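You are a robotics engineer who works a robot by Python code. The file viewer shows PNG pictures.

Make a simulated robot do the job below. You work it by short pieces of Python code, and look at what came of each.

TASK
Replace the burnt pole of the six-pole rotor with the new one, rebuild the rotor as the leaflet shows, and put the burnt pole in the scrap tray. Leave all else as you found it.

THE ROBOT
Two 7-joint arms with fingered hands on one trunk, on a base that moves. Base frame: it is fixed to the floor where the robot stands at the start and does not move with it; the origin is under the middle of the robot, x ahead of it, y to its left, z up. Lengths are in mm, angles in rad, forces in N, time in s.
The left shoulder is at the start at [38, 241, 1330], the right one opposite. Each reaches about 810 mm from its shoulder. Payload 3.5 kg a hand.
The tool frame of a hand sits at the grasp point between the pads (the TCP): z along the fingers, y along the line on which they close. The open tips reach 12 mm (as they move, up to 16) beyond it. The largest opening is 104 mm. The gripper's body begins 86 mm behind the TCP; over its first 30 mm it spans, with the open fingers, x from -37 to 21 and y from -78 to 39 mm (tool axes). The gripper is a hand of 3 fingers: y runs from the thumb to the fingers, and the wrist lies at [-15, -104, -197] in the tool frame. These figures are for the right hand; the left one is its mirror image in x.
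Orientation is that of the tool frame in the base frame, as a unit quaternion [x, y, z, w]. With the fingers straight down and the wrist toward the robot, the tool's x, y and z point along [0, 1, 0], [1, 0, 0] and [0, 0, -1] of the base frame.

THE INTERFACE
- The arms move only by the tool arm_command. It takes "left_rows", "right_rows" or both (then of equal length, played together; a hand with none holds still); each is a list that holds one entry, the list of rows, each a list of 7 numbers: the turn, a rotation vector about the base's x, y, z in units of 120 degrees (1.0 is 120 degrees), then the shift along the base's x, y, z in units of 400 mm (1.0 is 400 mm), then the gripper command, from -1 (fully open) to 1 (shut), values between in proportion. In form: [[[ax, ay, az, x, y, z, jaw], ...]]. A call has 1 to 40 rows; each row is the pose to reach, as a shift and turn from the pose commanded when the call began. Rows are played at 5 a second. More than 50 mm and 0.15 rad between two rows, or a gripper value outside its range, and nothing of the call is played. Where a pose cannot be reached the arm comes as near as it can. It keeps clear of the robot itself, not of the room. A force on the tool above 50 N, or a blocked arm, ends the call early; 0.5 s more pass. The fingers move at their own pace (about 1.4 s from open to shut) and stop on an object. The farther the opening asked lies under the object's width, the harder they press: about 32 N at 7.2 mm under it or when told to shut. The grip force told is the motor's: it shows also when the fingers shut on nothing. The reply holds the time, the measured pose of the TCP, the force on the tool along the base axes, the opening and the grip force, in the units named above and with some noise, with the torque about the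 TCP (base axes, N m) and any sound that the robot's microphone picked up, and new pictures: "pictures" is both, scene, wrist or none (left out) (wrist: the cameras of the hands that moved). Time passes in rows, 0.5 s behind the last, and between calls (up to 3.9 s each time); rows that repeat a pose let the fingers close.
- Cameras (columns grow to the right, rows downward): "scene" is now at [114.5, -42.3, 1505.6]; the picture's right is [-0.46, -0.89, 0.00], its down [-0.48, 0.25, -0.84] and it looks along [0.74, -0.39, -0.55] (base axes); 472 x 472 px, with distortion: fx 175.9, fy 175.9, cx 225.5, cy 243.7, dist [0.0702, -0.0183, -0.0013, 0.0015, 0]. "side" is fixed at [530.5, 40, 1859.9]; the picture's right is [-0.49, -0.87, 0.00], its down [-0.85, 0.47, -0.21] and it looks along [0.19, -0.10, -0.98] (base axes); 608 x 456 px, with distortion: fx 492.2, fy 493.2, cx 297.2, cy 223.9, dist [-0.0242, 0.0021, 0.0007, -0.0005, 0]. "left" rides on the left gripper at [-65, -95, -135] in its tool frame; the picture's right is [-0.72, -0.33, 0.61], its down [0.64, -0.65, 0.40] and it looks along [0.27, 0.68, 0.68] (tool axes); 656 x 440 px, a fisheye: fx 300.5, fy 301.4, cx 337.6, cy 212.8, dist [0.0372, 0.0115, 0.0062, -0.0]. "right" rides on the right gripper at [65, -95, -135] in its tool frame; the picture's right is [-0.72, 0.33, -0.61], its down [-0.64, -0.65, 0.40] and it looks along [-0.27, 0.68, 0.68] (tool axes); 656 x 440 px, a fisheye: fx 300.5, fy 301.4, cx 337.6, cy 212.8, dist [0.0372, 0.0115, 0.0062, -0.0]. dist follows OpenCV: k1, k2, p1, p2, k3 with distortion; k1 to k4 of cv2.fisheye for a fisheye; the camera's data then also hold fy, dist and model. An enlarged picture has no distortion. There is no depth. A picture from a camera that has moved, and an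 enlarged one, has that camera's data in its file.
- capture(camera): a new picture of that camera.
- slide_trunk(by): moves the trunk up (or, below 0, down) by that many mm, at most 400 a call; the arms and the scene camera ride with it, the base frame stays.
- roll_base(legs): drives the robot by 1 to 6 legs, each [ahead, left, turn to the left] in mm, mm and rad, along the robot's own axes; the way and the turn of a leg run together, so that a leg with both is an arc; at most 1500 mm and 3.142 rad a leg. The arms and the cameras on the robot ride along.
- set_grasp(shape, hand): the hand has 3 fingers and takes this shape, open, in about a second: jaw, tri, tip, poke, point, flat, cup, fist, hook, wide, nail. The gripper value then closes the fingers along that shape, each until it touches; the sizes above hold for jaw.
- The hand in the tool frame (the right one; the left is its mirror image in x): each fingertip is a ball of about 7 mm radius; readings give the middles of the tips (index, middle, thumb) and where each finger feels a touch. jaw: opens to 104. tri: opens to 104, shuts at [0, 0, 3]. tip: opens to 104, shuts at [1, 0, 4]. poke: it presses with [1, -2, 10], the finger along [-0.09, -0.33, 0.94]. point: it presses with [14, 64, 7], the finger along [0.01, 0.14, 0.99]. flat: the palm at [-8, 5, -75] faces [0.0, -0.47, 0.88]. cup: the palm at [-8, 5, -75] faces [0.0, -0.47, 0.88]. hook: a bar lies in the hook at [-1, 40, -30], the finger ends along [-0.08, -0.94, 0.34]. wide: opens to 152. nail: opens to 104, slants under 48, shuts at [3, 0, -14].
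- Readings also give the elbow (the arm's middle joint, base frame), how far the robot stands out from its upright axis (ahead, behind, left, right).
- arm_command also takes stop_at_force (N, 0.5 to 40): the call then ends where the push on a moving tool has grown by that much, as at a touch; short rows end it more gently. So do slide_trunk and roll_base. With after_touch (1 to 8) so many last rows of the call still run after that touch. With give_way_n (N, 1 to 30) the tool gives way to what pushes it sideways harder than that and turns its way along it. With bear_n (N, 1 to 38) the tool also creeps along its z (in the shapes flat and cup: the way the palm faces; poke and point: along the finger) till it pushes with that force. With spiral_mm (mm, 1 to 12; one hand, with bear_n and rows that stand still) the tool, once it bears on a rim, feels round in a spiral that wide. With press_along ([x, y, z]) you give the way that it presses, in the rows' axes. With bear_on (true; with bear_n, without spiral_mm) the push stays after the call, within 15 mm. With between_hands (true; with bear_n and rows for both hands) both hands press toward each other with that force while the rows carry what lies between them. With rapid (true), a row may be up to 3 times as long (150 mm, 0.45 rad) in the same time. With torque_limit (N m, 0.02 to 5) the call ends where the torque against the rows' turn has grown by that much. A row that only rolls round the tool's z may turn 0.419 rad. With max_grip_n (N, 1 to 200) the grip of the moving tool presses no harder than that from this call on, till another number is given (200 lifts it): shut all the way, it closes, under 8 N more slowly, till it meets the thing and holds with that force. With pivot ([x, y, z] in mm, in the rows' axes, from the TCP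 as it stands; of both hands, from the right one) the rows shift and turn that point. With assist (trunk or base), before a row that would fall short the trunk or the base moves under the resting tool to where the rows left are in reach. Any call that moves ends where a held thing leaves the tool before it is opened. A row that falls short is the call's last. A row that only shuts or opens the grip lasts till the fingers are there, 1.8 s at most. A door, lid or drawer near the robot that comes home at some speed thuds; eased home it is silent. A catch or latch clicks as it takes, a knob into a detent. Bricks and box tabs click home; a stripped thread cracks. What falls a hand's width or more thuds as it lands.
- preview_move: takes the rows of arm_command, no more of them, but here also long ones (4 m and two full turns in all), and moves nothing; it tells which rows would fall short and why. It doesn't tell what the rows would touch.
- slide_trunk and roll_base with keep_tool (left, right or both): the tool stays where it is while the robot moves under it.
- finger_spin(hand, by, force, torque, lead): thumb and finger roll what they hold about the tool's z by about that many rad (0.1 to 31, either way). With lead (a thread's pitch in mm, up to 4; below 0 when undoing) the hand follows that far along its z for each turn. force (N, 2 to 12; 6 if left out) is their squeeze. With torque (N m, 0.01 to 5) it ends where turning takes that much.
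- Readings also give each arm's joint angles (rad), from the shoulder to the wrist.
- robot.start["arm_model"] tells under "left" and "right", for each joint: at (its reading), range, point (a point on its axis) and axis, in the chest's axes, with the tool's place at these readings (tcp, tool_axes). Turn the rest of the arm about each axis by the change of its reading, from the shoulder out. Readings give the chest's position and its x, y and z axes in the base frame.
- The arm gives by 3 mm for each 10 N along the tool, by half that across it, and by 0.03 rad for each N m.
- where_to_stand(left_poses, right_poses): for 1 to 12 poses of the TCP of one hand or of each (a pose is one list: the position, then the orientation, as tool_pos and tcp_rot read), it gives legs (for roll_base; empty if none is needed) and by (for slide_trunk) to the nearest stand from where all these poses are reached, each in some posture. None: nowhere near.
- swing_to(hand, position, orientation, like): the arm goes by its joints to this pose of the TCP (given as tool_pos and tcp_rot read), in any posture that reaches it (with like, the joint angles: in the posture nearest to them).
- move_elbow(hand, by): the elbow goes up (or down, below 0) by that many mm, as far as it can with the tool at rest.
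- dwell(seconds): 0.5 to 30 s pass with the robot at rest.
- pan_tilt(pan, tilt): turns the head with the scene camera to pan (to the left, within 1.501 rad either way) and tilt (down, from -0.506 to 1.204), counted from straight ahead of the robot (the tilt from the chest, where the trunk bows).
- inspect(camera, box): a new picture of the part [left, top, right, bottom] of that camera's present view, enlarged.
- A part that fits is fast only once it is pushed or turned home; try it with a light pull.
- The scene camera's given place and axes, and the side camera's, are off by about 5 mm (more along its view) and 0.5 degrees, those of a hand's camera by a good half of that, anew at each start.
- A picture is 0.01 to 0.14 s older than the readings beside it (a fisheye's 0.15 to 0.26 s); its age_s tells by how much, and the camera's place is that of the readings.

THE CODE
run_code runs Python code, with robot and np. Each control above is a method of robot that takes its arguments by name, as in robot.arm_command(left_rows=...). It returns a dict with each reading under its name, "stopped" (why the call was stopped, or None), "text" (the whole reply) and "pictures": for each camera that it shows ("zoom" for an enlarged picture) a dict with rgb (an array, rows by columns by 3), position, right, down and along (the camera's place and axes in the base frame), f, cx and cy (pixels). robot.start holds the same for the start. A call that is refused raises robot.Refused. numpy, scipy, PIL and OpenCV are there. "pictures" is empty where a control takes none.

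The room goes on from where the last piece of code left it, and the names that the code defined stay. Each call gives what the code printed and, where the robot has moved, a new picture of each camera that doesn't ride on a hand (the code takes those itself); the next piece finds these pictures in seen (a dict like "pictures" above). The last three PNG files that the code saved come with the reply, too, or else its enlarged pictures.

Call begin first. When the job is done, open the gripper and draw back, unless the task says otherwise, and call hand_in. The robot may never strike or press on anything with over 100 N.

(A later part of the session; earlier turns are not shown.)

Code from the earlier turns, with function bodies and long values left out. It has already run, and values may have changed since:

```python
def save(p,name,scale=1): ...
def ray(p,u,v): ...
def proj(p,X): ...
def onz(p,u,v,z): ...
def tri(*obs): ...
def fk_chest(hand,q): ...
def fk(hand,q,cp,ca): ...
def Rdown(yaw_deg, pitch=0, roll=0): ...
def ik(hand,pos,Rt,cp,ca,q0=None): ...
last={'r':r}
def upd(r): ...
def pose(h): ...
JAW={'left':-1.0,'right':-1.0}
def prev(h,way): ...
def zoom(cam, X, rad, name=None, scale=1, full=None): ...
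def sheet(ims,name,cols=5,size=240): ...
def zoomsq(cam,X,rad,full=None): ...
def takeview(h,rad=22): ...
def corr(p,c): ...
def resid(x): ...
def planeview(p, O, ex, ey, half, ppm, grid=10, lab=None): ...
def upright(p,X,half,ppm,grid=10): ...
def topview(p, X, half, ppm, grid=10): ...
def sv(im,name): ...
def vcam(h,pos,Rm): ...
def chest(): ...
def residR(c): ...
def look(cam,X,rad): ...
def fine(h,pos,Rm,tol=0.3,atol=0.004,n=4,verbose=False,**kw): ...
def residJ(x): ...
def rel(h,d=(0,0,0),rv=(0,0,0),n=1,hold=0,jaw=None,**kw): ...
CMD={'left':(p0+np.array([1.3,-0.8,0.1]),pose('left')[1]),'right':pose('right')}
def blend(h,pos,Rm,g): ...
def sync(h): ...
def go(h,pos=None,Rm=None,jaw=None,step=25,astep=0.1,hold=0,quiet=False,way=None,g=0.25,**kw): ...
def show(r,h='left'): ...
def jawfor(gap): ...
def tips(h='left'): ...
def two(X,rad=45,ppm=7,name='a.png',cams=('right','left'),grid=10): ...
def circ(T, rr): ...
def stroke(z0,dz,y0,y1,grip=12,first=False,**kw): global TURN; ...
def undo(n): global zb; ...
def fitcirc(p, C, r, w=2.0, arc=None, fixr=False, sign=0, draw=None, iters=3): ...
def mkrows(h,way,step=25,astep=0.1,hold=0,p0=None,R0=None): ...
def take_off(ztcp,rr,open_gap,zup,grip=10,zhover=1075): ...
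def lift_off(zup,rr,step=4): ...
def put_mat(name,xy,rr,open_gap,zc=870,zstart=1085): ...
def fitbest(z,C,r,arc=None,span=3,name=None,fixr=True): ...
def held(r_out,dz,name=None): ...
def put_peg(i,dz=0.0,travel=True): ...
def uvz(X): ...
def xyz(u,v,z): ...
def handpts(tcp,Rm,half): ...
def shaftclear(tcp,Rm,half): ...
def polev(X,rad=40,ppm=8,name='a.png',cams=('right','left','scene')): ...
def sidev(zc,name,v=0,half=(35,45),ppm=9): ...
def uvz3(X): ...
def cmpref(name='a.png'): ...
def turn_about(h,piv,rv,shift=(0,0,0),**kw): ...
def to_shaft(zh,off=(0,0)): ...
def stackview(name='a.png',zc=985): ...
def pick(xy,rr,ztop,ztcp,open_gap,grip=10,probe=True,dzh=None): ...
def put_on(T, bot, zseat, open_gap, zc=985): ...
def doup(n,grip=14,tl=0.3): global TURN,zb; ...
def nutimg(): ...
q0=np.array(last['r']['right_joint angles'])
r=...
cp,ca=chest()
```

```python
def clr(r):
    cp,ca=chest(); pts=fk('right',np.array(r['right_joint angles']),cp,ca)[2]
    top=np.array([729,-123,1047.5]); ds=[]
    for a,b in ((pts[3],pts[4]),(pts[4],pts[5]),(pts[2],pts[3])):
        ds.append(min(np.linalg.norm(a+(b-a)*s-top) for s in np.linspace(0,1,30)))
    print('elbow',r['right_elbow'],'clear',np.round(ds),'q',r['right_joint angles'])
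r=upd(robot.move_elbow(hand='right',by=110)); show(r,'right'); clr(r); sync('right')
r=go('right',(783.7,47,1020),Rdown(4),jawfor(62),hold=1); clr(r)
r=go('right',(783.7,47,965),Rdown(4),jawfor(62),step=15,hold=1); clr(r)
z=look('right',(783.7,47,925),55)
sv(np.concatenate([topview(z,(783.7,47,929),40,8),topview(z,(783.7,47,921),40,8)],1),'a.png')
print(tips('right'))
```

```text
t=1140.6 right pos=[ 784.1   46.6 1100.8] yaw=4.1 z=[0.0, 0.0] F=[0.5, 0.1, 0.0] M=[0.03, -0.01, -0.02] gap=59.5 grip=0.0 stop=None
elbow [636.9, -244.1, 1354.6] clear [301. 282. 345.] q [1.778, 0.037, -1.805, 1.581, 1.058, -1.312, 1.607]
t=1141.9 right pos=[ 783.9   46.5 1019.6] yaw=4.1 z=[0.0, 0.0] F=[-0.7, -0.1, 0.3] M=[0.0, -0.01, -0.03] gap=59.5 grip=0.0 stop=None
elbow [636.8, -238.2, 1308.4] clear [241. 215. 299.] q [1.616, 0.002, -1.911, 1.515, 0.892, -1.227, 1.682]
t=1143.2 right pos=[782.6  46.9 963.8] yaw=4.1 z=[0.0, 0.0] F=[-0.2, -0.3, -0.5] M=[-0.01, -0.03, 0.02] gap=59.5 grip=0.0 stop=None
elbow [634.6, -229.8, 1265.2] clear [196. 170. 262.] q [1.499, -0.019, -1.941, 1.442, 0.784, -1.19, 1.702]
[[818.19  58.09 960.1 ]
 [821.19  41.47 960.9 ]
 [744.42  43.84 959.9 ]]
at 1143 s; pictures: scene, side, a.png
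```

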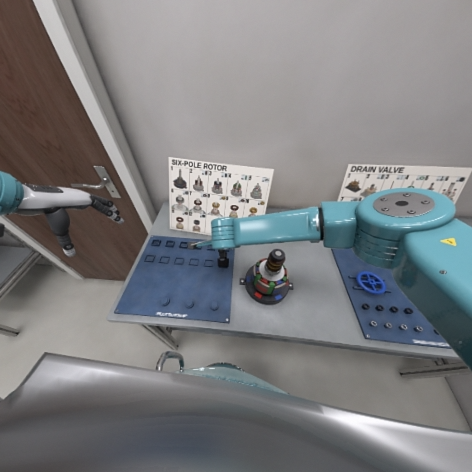

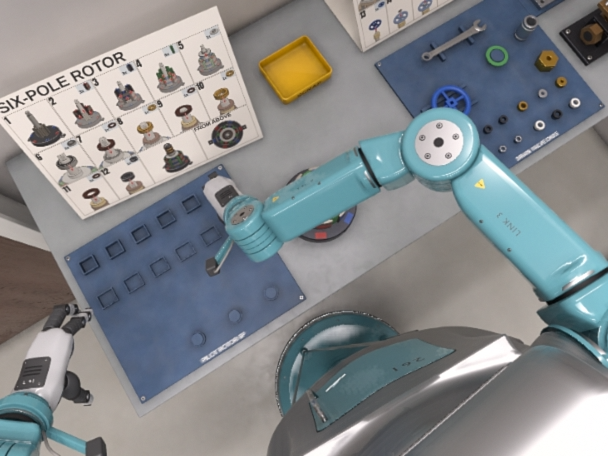

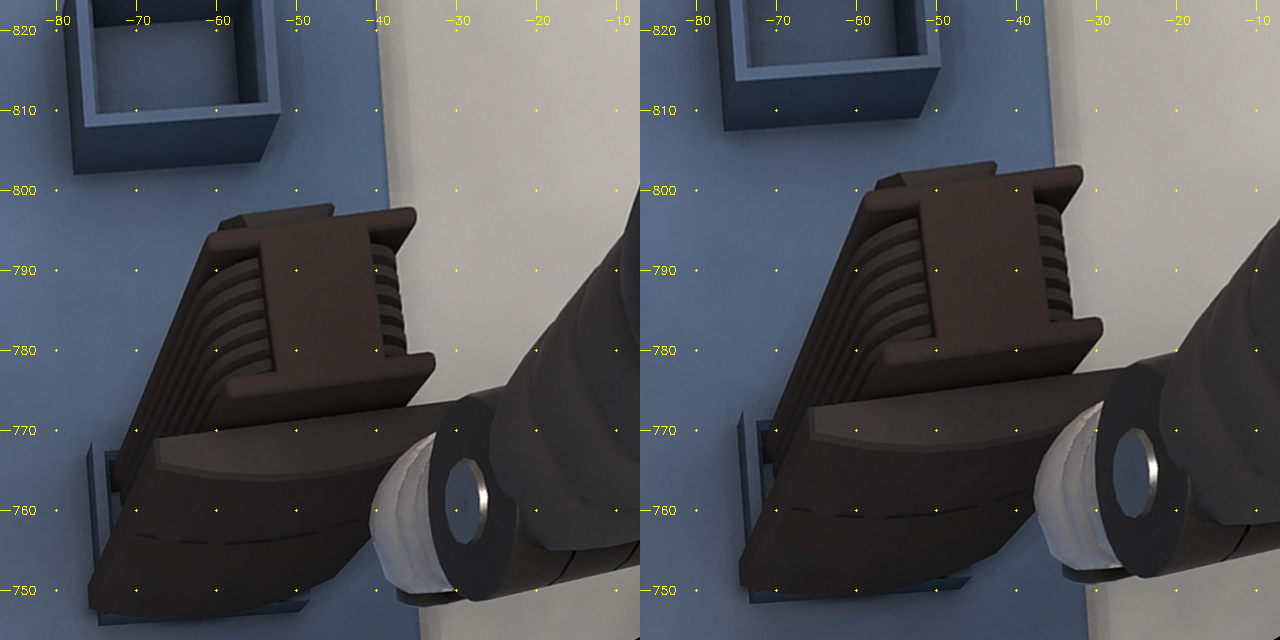

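```python
r=go('right',(785,47,945),Rdown(6),jawfor(58),step=12,hold=1); clr(r)
r=go('right',(785,47,913),Rdown(6),jawfor(58),step=8,hold=1,stop_at_force=4); clr(r)
print(tips('right'))
polev((785,47,905),rad=50,ppm=5,cams=('right','scene','left'))
```

```text
t=1144.1 right pos=[784.   46.2 944.8] yaw=5.8 z=[0.004, -0.001] F=[0.2, 0.2, 0.1] M=[0.01, -0.02, -0.05] gap=58.2 grip=0.0 stop=None
elbow [630.1, -229.6, 1251.3] clear [183. 154. 253.] q [1.461, -0.021, -1.96, 1.403, 0.75, -1.141, 1.681]
t=1145.8 right pos=[785.3  46.7 912.9] yaw=5.6 z=[0.003, -0.003] F=[-0.1, -0.2, -0.5] M=[0.03, -0.01, -0.02] gap=58.2 grip=0.3 stop=None
elbow [615.0, -227.5, 1221.6] clear [154. 127. 230.] q [1.33, -0.026, -1.909, 1.312, 0.644, -1.129, 1.63]
[[820.6   58.79 909.27]
 [822.13  41.15 909.32]
 [747.22  42.66 908.9 ]]
at 1146 s; pictures: scene, side, a.png
```

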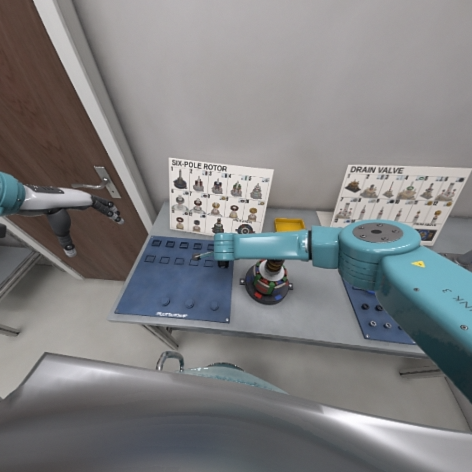

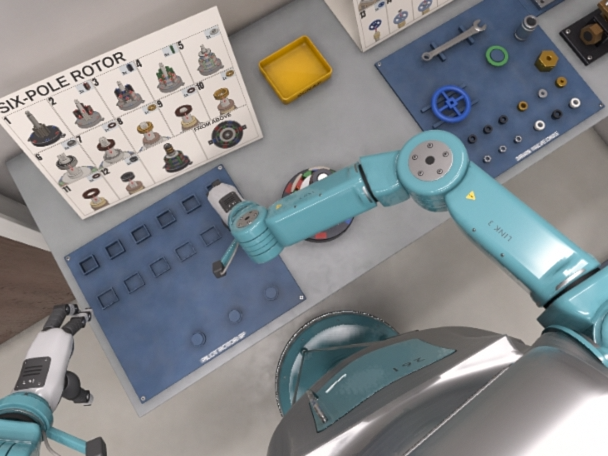

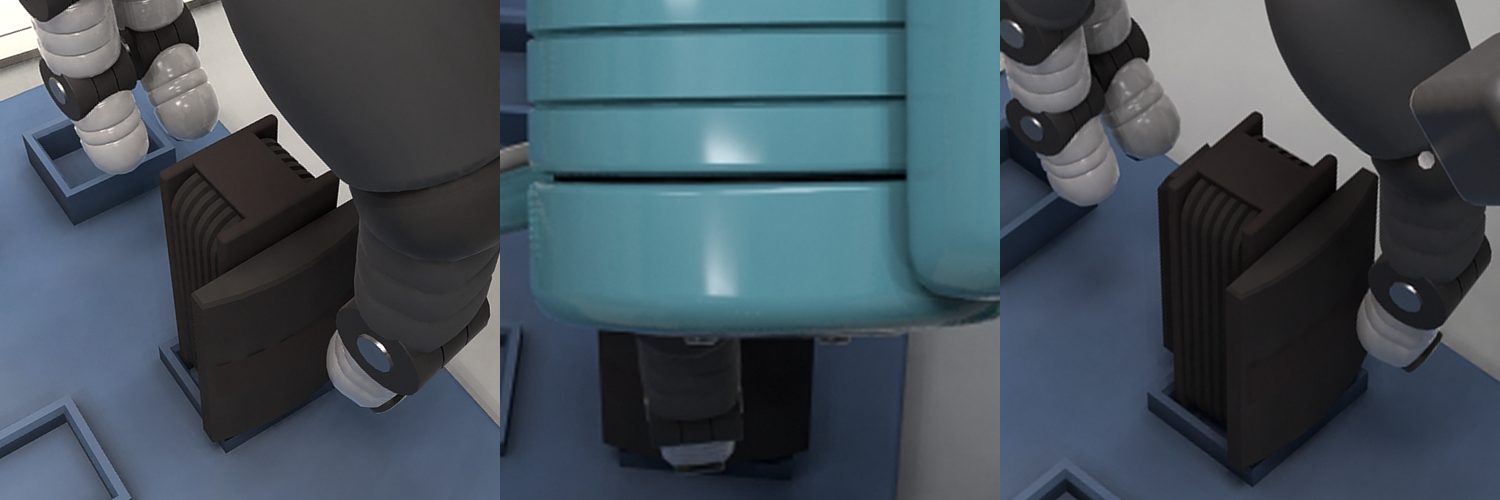

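```python
P=(785,47,913)
r=go('right',way=[(P,None,jawfor(g)) for g in (52,46,42,39)],hold=2,max_grip_n=16)
r=go('right',way=[(P,None,jawfor(g)) for g in (36,33,30,27,24)],hold=4,max_grip_n=16)
print(r['text']); print(tips('right'))
polev((785,47,905),rad=50,ppm=5,cams=('right','scene','left'))
```

```text
t=1147.7 right pos=[785.3  46.9 913. ] yaw=5.6 z=[0.003, 0.0] F=[-0.25, 0.09, -0.04] M=[-0.01, 0.01, 0.0] gap=39.1 grip=0.0 stop=None
t=1149.9 right pos=[785.   46.8 913.4] yaw=5.6 z=[0.003, 0.0] F=[-0.81, -0.05, -0.1] M=[0.03, 0.02, -0.03] gap=32.8 grip=15.8 stop=None
   | right_touch: [[8.4, 19.1, 4.7], [-8.9, 19.4, 3.8], [0.0, -16.3, 3.3]]
t: 1149.9
left_tool_pos: [639.1, 319.6, 1151.3]
left_tcp_rot: [0.82, 0.573, 0.0, 0.0]
left_force: [0.1, 0.0, 0.0]
left_mean force: [0.37, 0.22, 0.03]
left_moment: [-0.01, 0.0, 0.0]
left_finger_gap: 98.8
left_grip_force: 0.1
left_shape: tri
left_fingertips: [[-9.4, 57.6, 3.5], [9.3, 58.7, 4.1], [0.2, -59.7, 2.0]]
left_joint angles: [2.189, 1.749, -1.951, 2.409, 1.421, -1.147, 0.358]
left_elbow: [311.9, 519.8, 1294.8]
right_tool_pos: [785.0, 46.8, 913.4]
right_tcp_rot: [0.672, 0.741, 0.001, 0.001]
right_force: [-1.6, -0.1, 0.2]
right_mean force: [-0.81, -0.05, -0.1]
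right_moment: [0.03, 0.02, -0.03]
right_finger_gap: 32.8
right_grip_force: 15.8
right_shape: tri
right_fingertips: [[9.1, 23.1, 4.0], [-9.2, 23.6, 3.6], [0.3, -21.0, 2.7]]
right_touch: [[8.4, 19.1, 4.7], [-8.9, 19.4, 3.8], [0.0, -16.3, 3.3]]
right_joint angles: [1.33, -0.026, -1.909, 1.316, 0.644, -1.131, 1.632]
right_elbow: [615.0, -227.5, 1221.6]
right joints allow a turn about the tool's z of: [0.873, -0.873]
trunk travel left (down, up): [-412.0, 342.0]
robot x, y, heading: [293.8, -22.4, 0.004]
stands out: [553.0, 240.0, 609.0, 299.0]
chest position: [314.3, -23.4, 1317.6]
chest axes: [[0.9985, 0.0018, -0.0555], [-0.0018, 1.0, 0.0], [0.0555, 0.0001, 0.9985]]
head pan, tilt: [0.15, 0.901]
[[807.11  58.11 909.46]
 [809.39  39.94 909.87]
 [764.08  45.05 910.64]]
at 1150 s; pictures: scene, side, a.png
```

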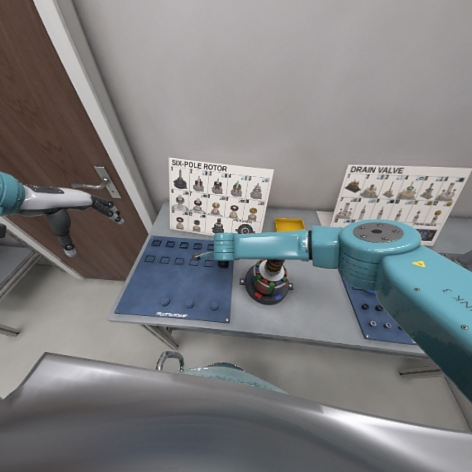

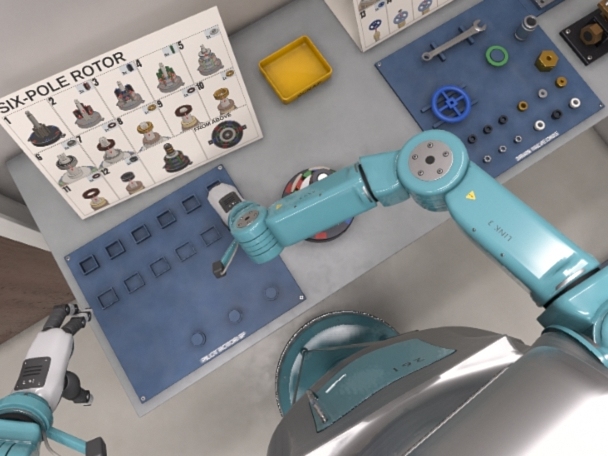

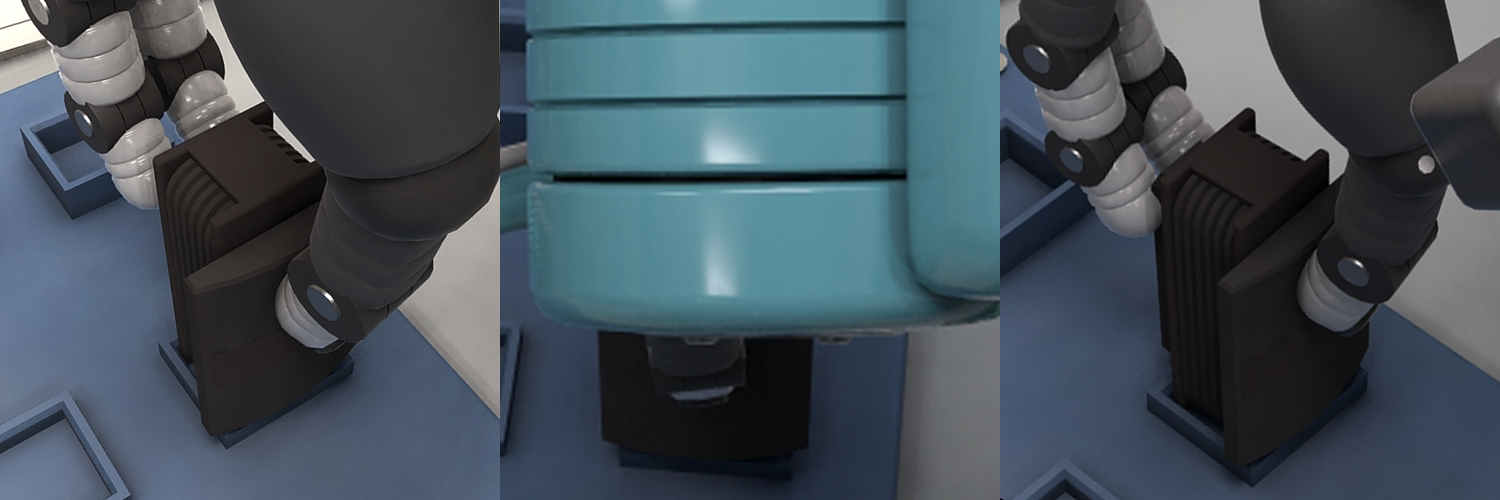

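```python
r=go('right',(785,47,925),None,jawfor(22),step=3,hold=3,max_grip_n=18)
r=go('right',(785,47,945),None,None,step=5,hold=4)
polev((785,47,925),rad=55,ppm=5,cams=('right','scene','left'))
```

```text
t=1151.4 right pos=[784.7  47.1 925.2] yaw=5.6 z=[0.003, 0.0] F=[-0.24, 0.23, -3.37] M=[-0.02, 0.03, 0.02] gap=31.6 grip=17.8 stop=None
   | right_touch: [[7.4, 19.7, 3.4], [-6.6, 19.6, 2.7], [-0.7, -17.2, 3.5]]
t=1153.1 right pos=[785.1  49.3 944.7] yaw=5.6 z=[0.003, 0.0] F=[0.12, 0.06, -3.28] M=[0.0, 0.03, 0.03] gap=31.3 grip=17.7 stop=None
   | right_touch: [[8.0, 19.2, 3.8], [-7.3, 20.2, 4.0], [0.1, -16.7, 3.9]]
at 1153 s; pictures: scene, side, a.png
```

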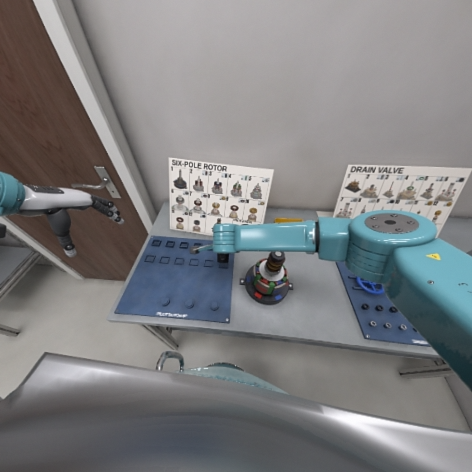

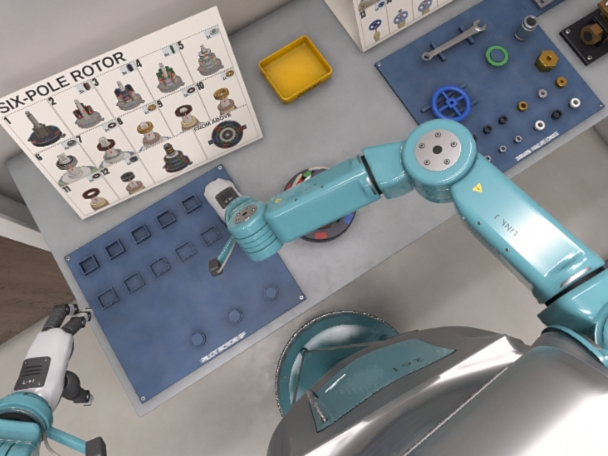

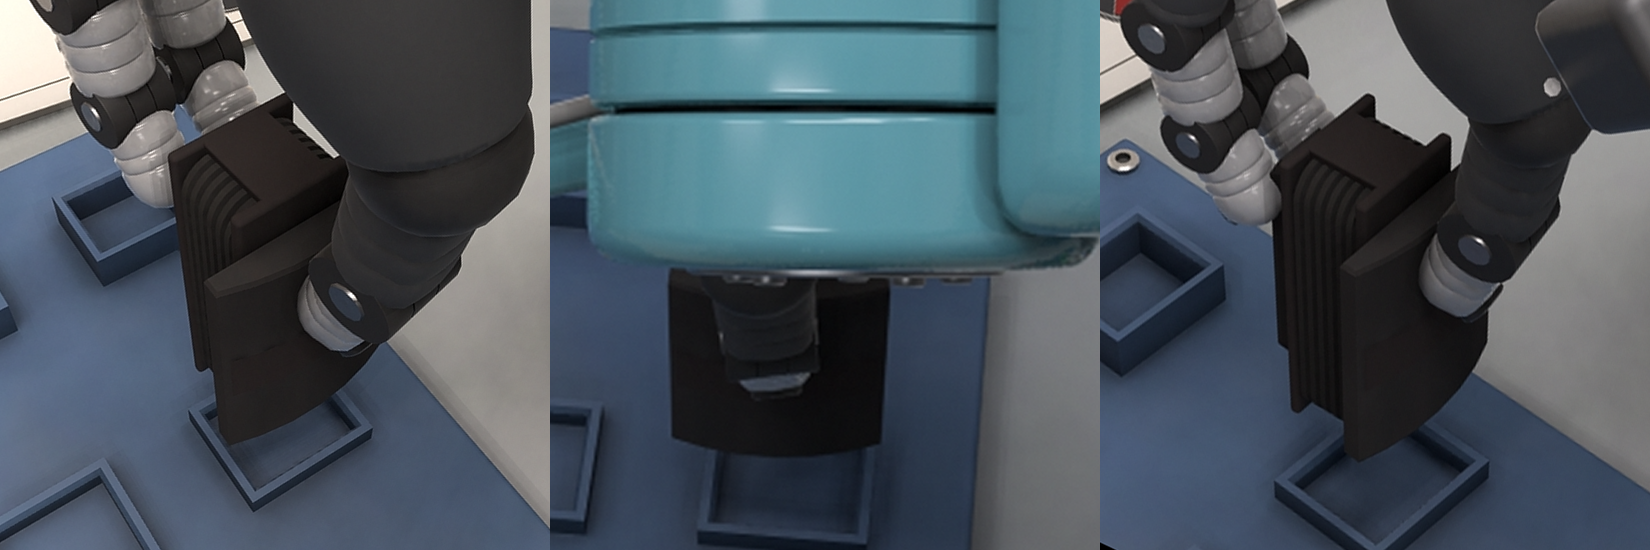

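```python
r=go('right',way=[((788,47,1020),Rdown(6),None),((800,40,1135),Rdown(6),None)],step=14,hold=1); clr(r)
r=go('right',way=[((822,-100,1140),Rdown(4),None),((850,-230,1130),Rdown(2),None)],step=16,hold=2); clr(r)
TR=np.array([1027,-230,875.])
ims=[]
for c in ('side','scene','right'):
    z=look(c,TR,110)
    if z is not None: ims.append(topview(z,TR,100,3,20))
sv(np.concatenate(ims,1),'a.png')
```

```text
t=1156.6 right pos=[ 801.7   40.2 1133.8] yaw=6.2 z=[0.003, 0.0] F=[-0.4, -0.2, -3.8] M=[0.04, 0.0, 0.0] gap=31.2 grip=17.6 stop=None
   | right_touch: [[7.9, 18.6, 3.9], [-7.1, 20.2, 4.0], [0.3, -17.1, 3.5]]
elbow [635.5, -255.9, 1340.1] clear [301. 293. 336.] q [1.709, 0.084, -1.616, 1.538, 1.016, -1.408, 1.412]
t=1160.8 right pos=[ 849.7 -231.  1130.6] yaw=2.1 z=[-0.007, 0.001] F=[-0.31, 0.04, -3.47] M=[0.01, -0.02, 0.02] gap=31.1 grip=18.0 stop=None
   | right_touch: [[8.3, 18.5, 3.6], [-7.0, 20.4, 3.7], [-0.4, -17.3, 3.1]]
elbow [566.3, -459.8, 1330.3] clear [410. 309. 463.] q [1.677, 0.808, -1.616, 1.766, 1.066, -1.19, 1.035]
at 1161 s; pictures: scene, side, a.png
```

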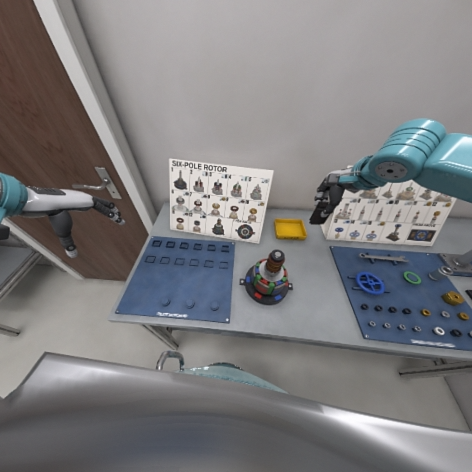

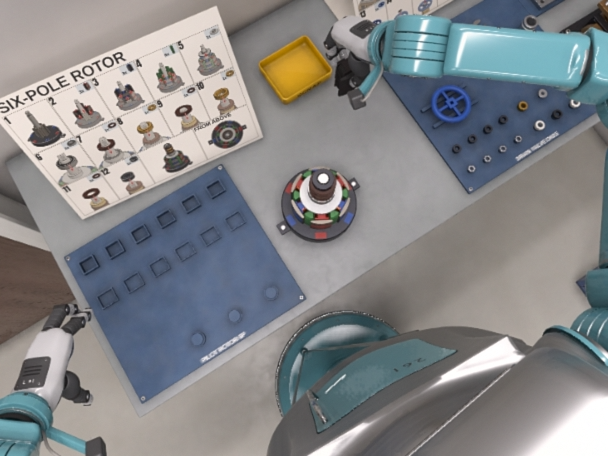

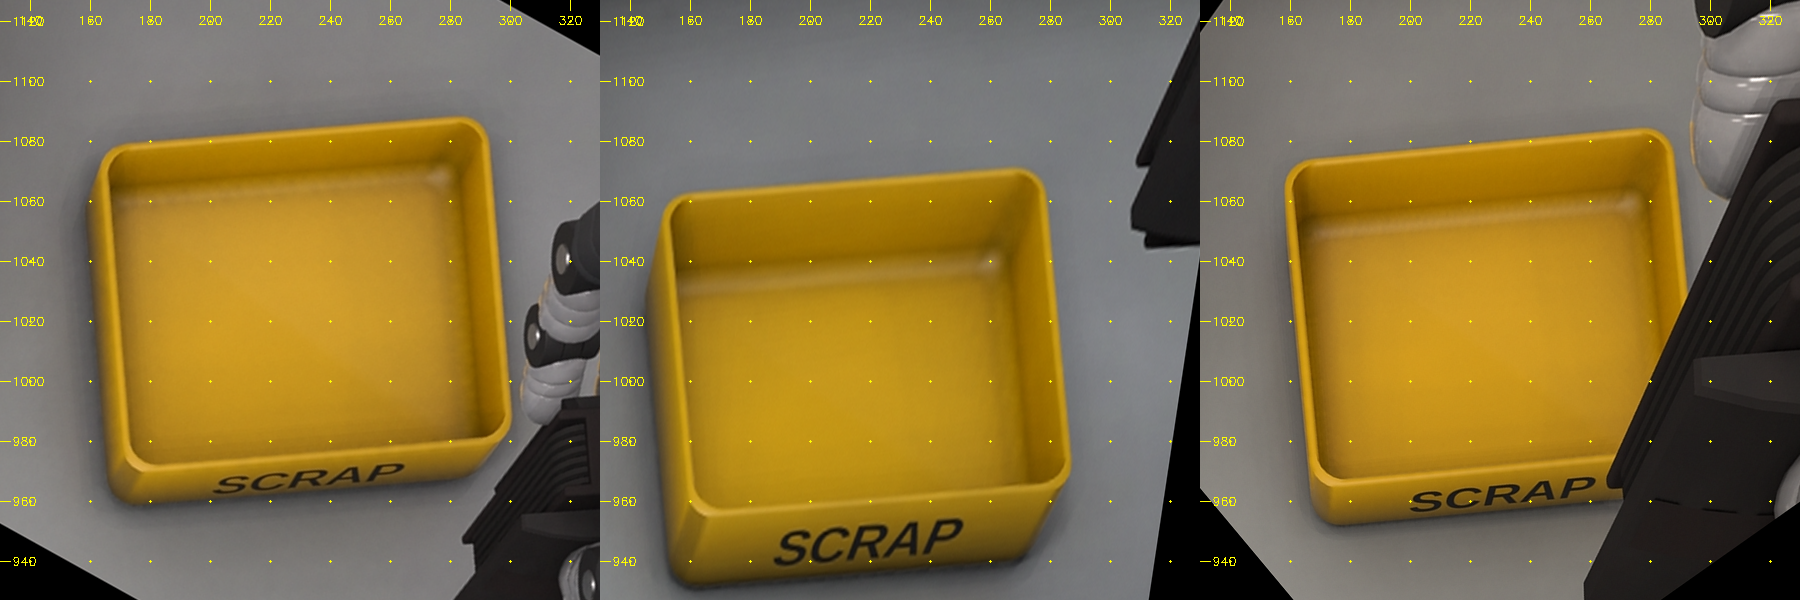

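```python
r=go('right',(900,-230,1130),Rdown(4),None,step=16,hold=1)
r=upd(robot.slide_trunk(by=-130)); show(r,'right'); show(r,'left'); sync('right'); sync('left'); clr(r)
print(r['chest position'],r['chest axes'],r['stands out'])
prev('right',[((1015,-226,1000),Rdown(4),None),((1015,-226,905),Rdown(4),None)])
```

```text
t=1162.2 right pos=[ 900.4 -230.4 1131. ] yaw=4.0 z=[-0.0, 0.003] F=[0.6, 0.0, -3.9] M=[0.01, -0.02, 0.02] gap=31.0 grip=18.1 stop=None
   | right_touch: [[9.0, 19.3, 3.4], [-7.0, 20.2, 4.1], [-0.6, -16.6, 3.4]]
t=1164.4 right pos=[ 898.7 -231.5 1001.4] yaw=4.1 z=[-0.007, 0.001] F=[-0.2, -0.6, -2.9] M=[0.0, 0.01, 0.01] gap=32.0 grip=18.2 stop=None
   | right_touch: [[8.1, 18.7, 4.1], [-5.9, 20.4, 2.8], [0.8, -16.2, 3.4]]
t=1164.4 left pos=[ 639.3  319.5 1021.4] yaw=-20.2 z=[-0.001, 0.002] F=[-0.6, 0.0, -0.1] M=[0.02, 0.03, 0.02] gap=98.8 grip=0.1 stop=None
   | right_touch: [[8.1, 18.7, 4.1], [-5.9, 20.4, 2.8], [0.8, -16.2, 3.4]]
elbow [601.4, -432.9, 1103.6] clear [278. 210. 334.] q [1.304, 0.667, -0.946, 1.672, 0.838, -1.468, 0.712]
[346.0, -22.7, 1190.6] [[0.9902, 0.0018, -0.1397], [-0.0018, 1.0, 0.0001], [0.1397, 0.0002, 0.9902]] [666.0, 240.0, 605.0, 486.0]
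every row is in reach
right fingertips at the last pose, as now bent (base frame): [[1038.0, -215.0, 900.0], [1040.0, -231.0, 901.0], [994.0, -226.0, 901.0]]
at 1164 s; pictures: scene, side
```

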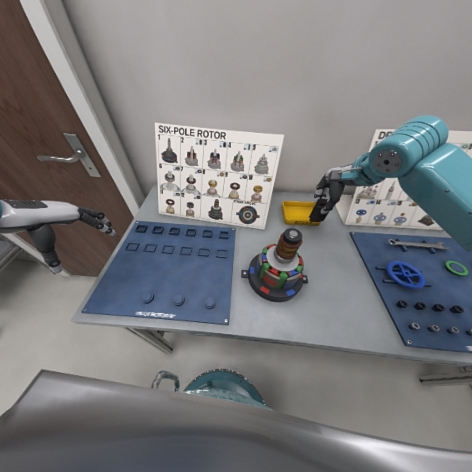

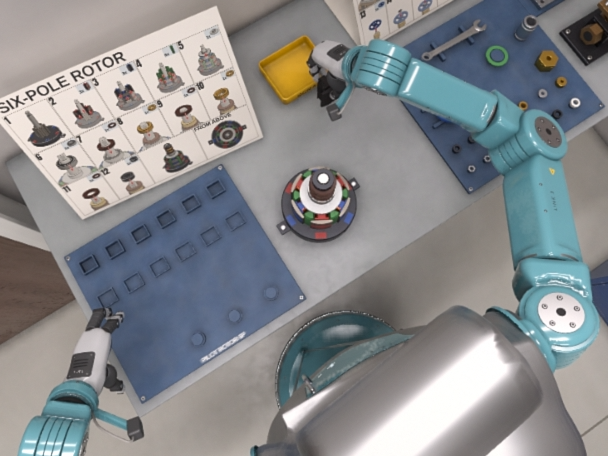

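```python
r=go('right',(1015,-226,985),Rdown(4),None,step=12,hold=2); clr(r)
ims=[]
TR=np.array([1022,-227,880.])
for c in ('right','side','scene'):
    z=look(c,TR,120)
    if z is not None: ims.append(topview(z,TR,100,3,20))
sv(np.concatenate(ims,1),'a.png')
save(robot.capture(camera='right')['pictures']['right'],'b.png',2)
```

```text
t=1166.8 right pos=[1015.7 -224.4  984.4] yaw=4.1 z=[0.003, -0.006] F=[1.0, -0.19, -3.8] M=[0.0, 0.01, 0.0] gap=32.0 grip=18.0 stop=None
   | right_touch: [[7.8, 19.5, 3.3], [-6.4, 20.6, 3.4], [-0.1, -17.3, 2.8]]
elbow [651.2, -337.8, 1130.9] clear [219. 215. 242.] q [1.457, 0.33, -0.967, 0.899, 0.812, -1.197, 0.375]
at 1167 s; pictures: scene, side, a.png, b.png
```

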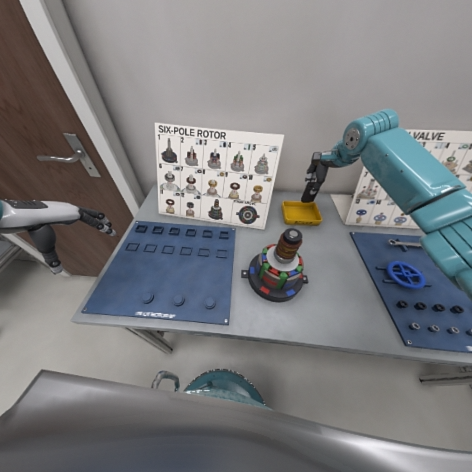

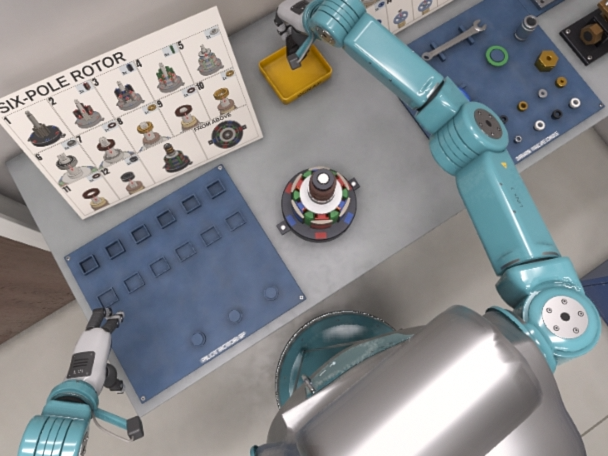

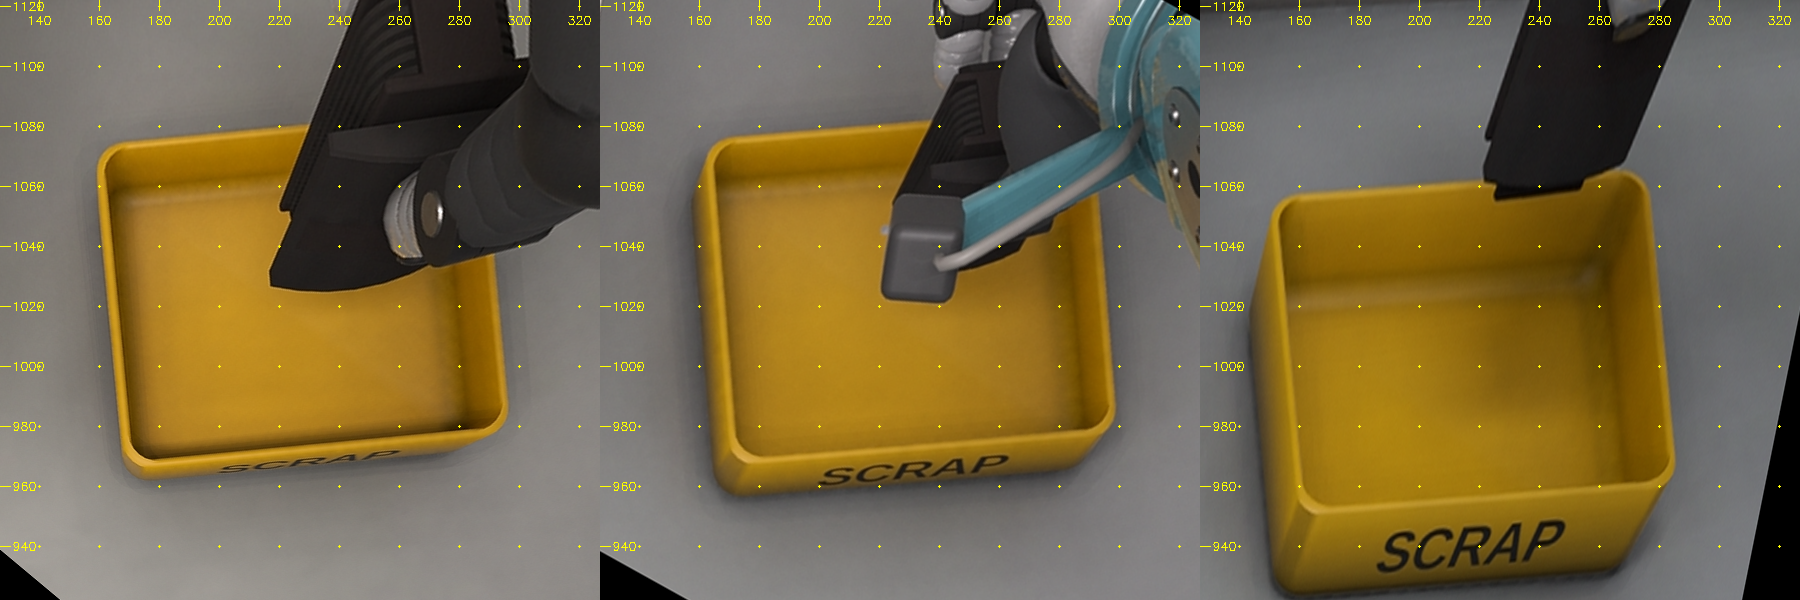

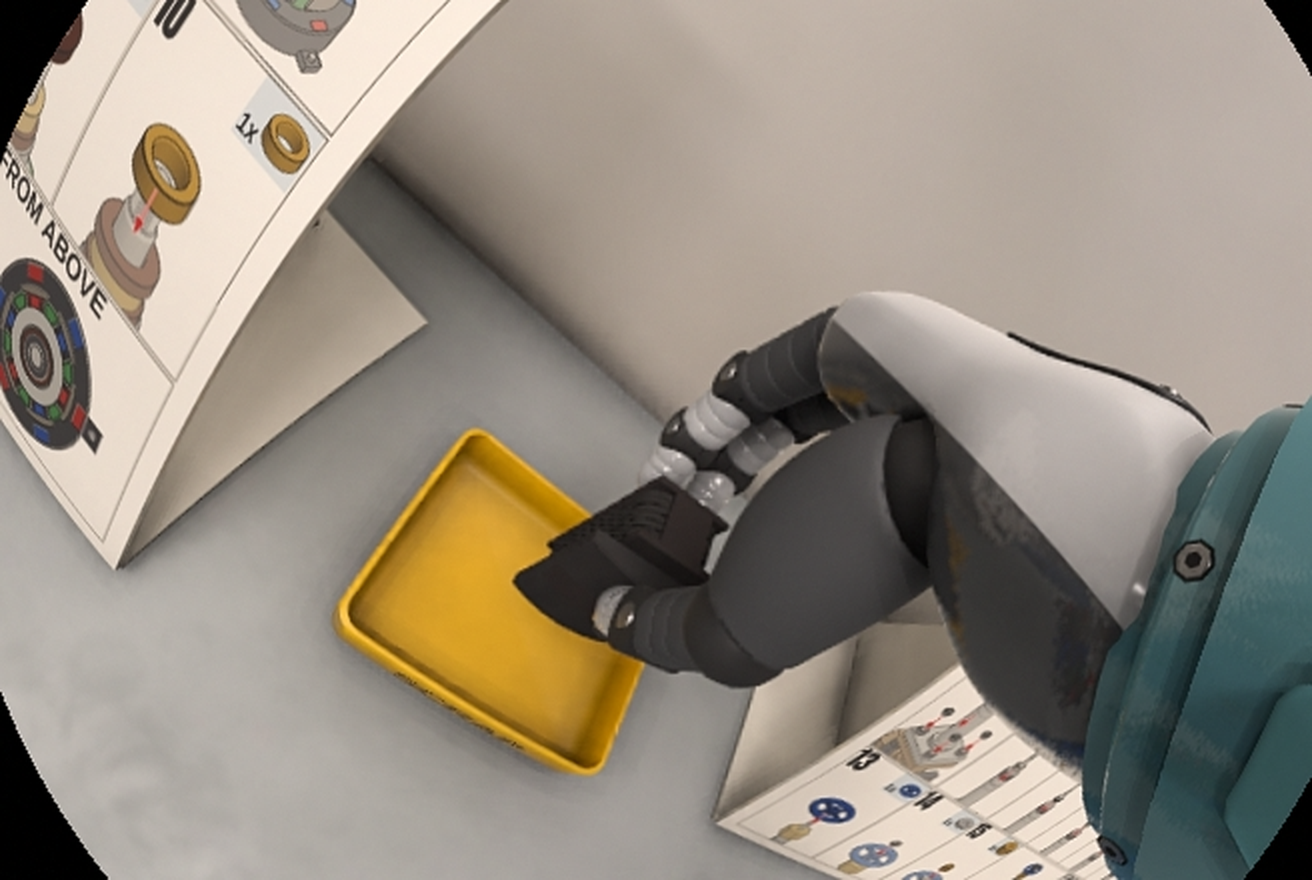

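```python
r=go('right',(1021,-227,935),Rdown(4),None,step=10,hold=3); clr(r)
r=go('right',(1021,-227,903),Rdown(4),None,step=1.5,stop_at_force=3.0); clr(r)
r=upd(robot.dwell(seconds=1)); show(r,'right')
polev((1021,-227,890),rad=65,ppm=4,cams=('right','scene','left'))
```

```text
t=1168.8 right pos=[1020.5 -226.6  934.8] yaw=4.1 z=[0.003, -0.006] F=[0.02, -0.01, -3.73] M=[-0.01, -0.01, 0.03] gap=29.0 grip=18.0 stop=None
   | right_touch: [[7.8, 19.9, 4.3], [-7.3, 17.9, 1.4], [-0.4, -15.7, 2.7]]
elbow [654.1, -326.6, 1110.6] clear [204. 197. 229.] q [1.391, 0.3, -0.97, 0.813, 0.785, -1.086, 0.349]
t=1173.1 right pos=[1022.1 -225.1  908.8] yaw=4.1 z=[0.003, -0.006] F=[-0.4, 0.1, -1.6] M=[0.0, -0.01, 0.01] gap=28.1 grip=18.1 stop=stopped in row 19 (right hand): the force on the tool changed by as much as was asked; the commanded pose now lies on the row's line, as far along as the tool got
   | right_touch: [[9.3, 19.6, 3.1], [-6.7, 19.2, 3.0], [0.2, -16.1, 2.7]]
   | stopped in row 19 (right hand): the force on the tool changed by as much as was asked; the commanded pose now lies on the row's line, as far along as the tool got
elbow [648.4, -326.0, 1097.6] clear [197. 190. 223.] q [1.36, 0.283, -0.969, 0.773, 0.773, -1.033, 0.339]
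t=1174.1 right pos=[1021.7 -226.5  911. ] yaw=4.1 z=[0.004, -0.004] F=[0.3, 0.09, -2.23] M=[-0.02, -0.04, 0.03] gap=28.1 grip=17.9 stop=None
   | right_touch: [[8.9, 20.0, 4.0], [-6.5, 19.3, 3.1], [0.1, -15.9, 2.9]]
at 1174 s; pictures: scene, side, a.png
```

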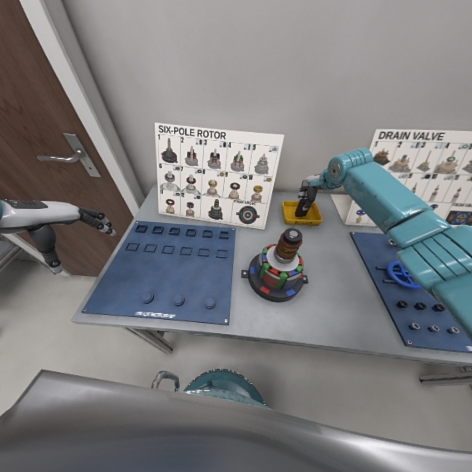

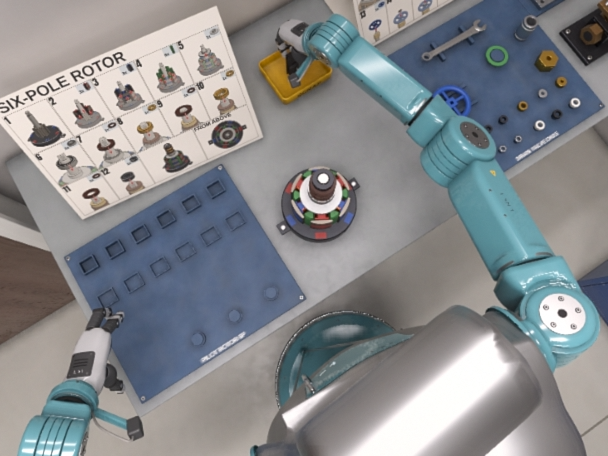

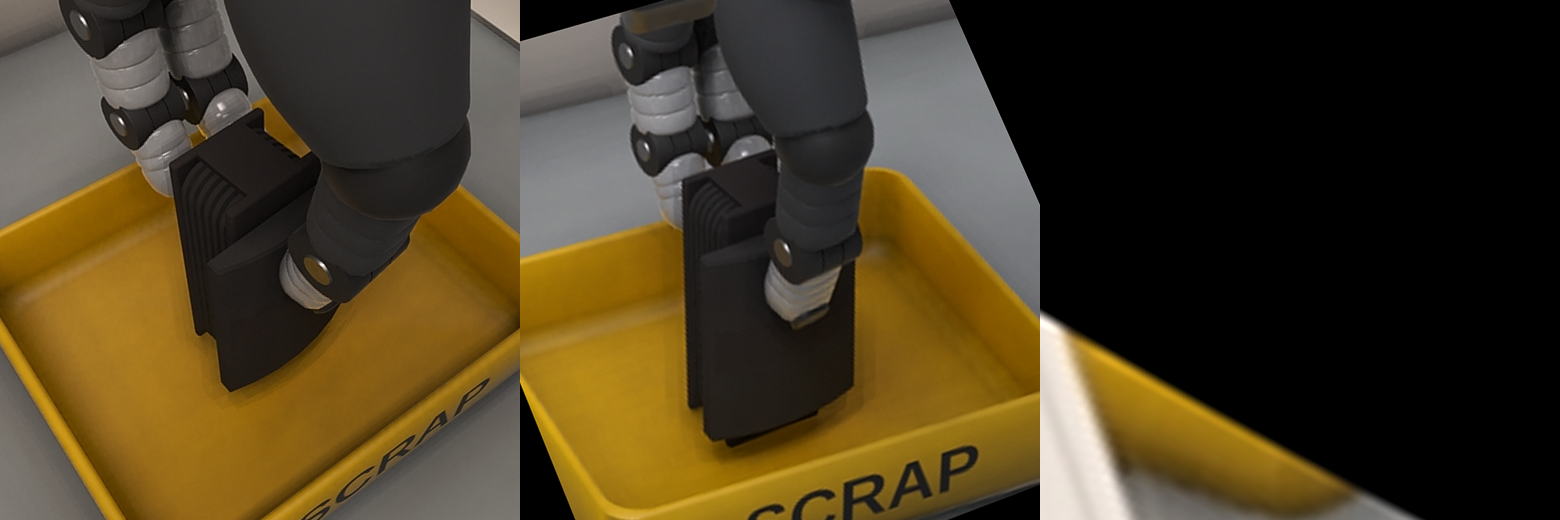

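```python
sync('right'); p=CMD['right'][0].copy()
r=go('right',p+[0,0,-1.5],None,None,step=0.5,hold=5)
z1=look('right',(1021,-227,890),65); z2=look('scene',(1021,-227,890),65)
def uprt(z,X,rad=55,ppm=7):
    d=np.array(X,float)-z['position']; d[2]=0; d/=np.linalg.norm(d); ex=np.cross(d,[0,0,1.]); 
    return planeview(z,X,ex,[0,0,1],rad,ppm,10)
sv(np.concatenate([uprt(z1,(1021,-227,890)),uprt(z2,(1021,-227,890))],1),'a.png')
print(z1['position'],z2['position'])
```

```text
t=1175.8 right pos=[1022.6 -226.4  909.6] yaw=4.1 z=[0.003, -0.006] F=[-0.99, 0.28, 0.12] M=[0.01, 0.0, 0.05] gap=28.1 grip=18.1 stop=None
   | right_touch: [[9.0, 19.8, 3.9], [-5.9, 19.0, 1.8], [-0.4, -16.2, 2.4]]
[ 925.44 -166.99 1045.2 ] [ 446.4  -11.  1335.5]
at 1176 s; pictures: scene, side, a.png
```

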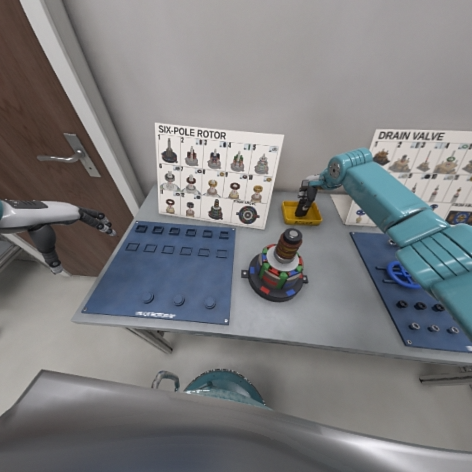

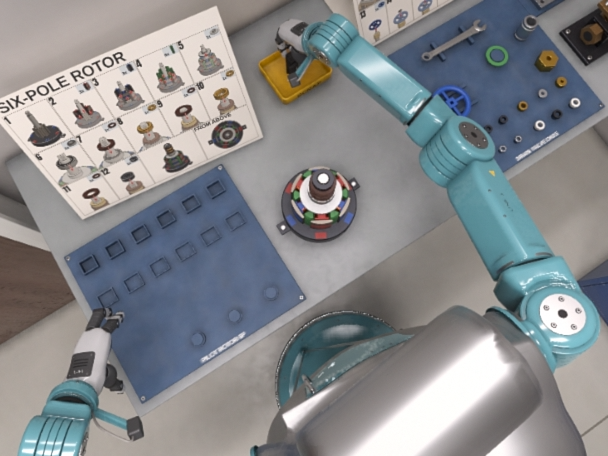

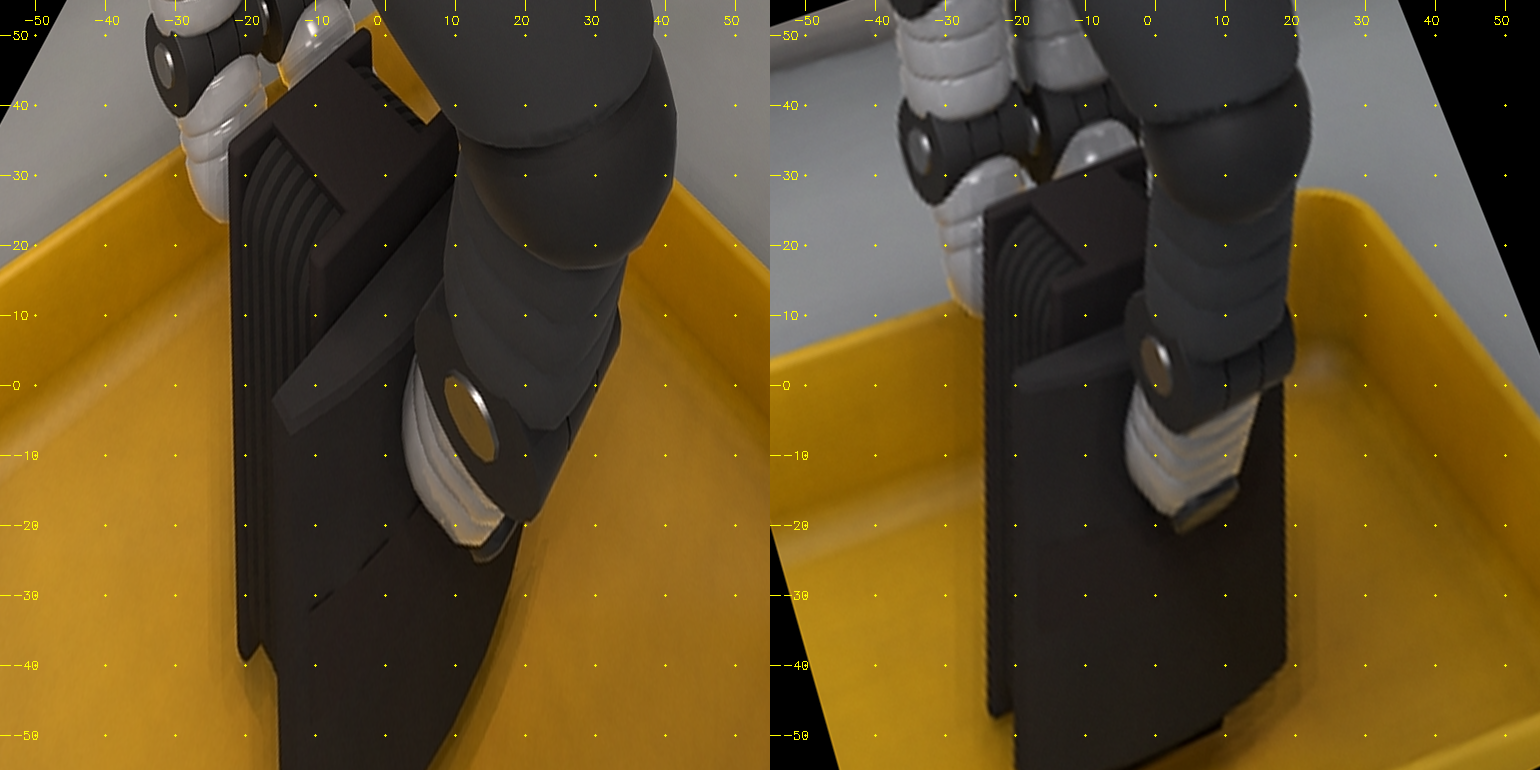

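```python
r=go('right',way=[(None,None,jawfor(g)) for g in (25,28,31,34,37,40,43,46,50,54,58,62)],hold=3)
polev((1021,-227,890),rad=65,ppm=5,cams=('right','scene'))
print(tips('right'))
```

```text
t=1180.4 right pos=[1021.7 -225.6  908.5] yaw=4.1 z=[0.004, -0.004] F=[-0.34, 0.01, 0.12] M=[0.03, -0.02, 0.0] gap=62.0 grip=0.1 stop=None
[[1059.46 -213.76  904.62]
 [1060.15 -231.56  904.69]
 [ 982.51 -228.35  904.84]]
at 1180 s; pictures: scene, side, a.png
```

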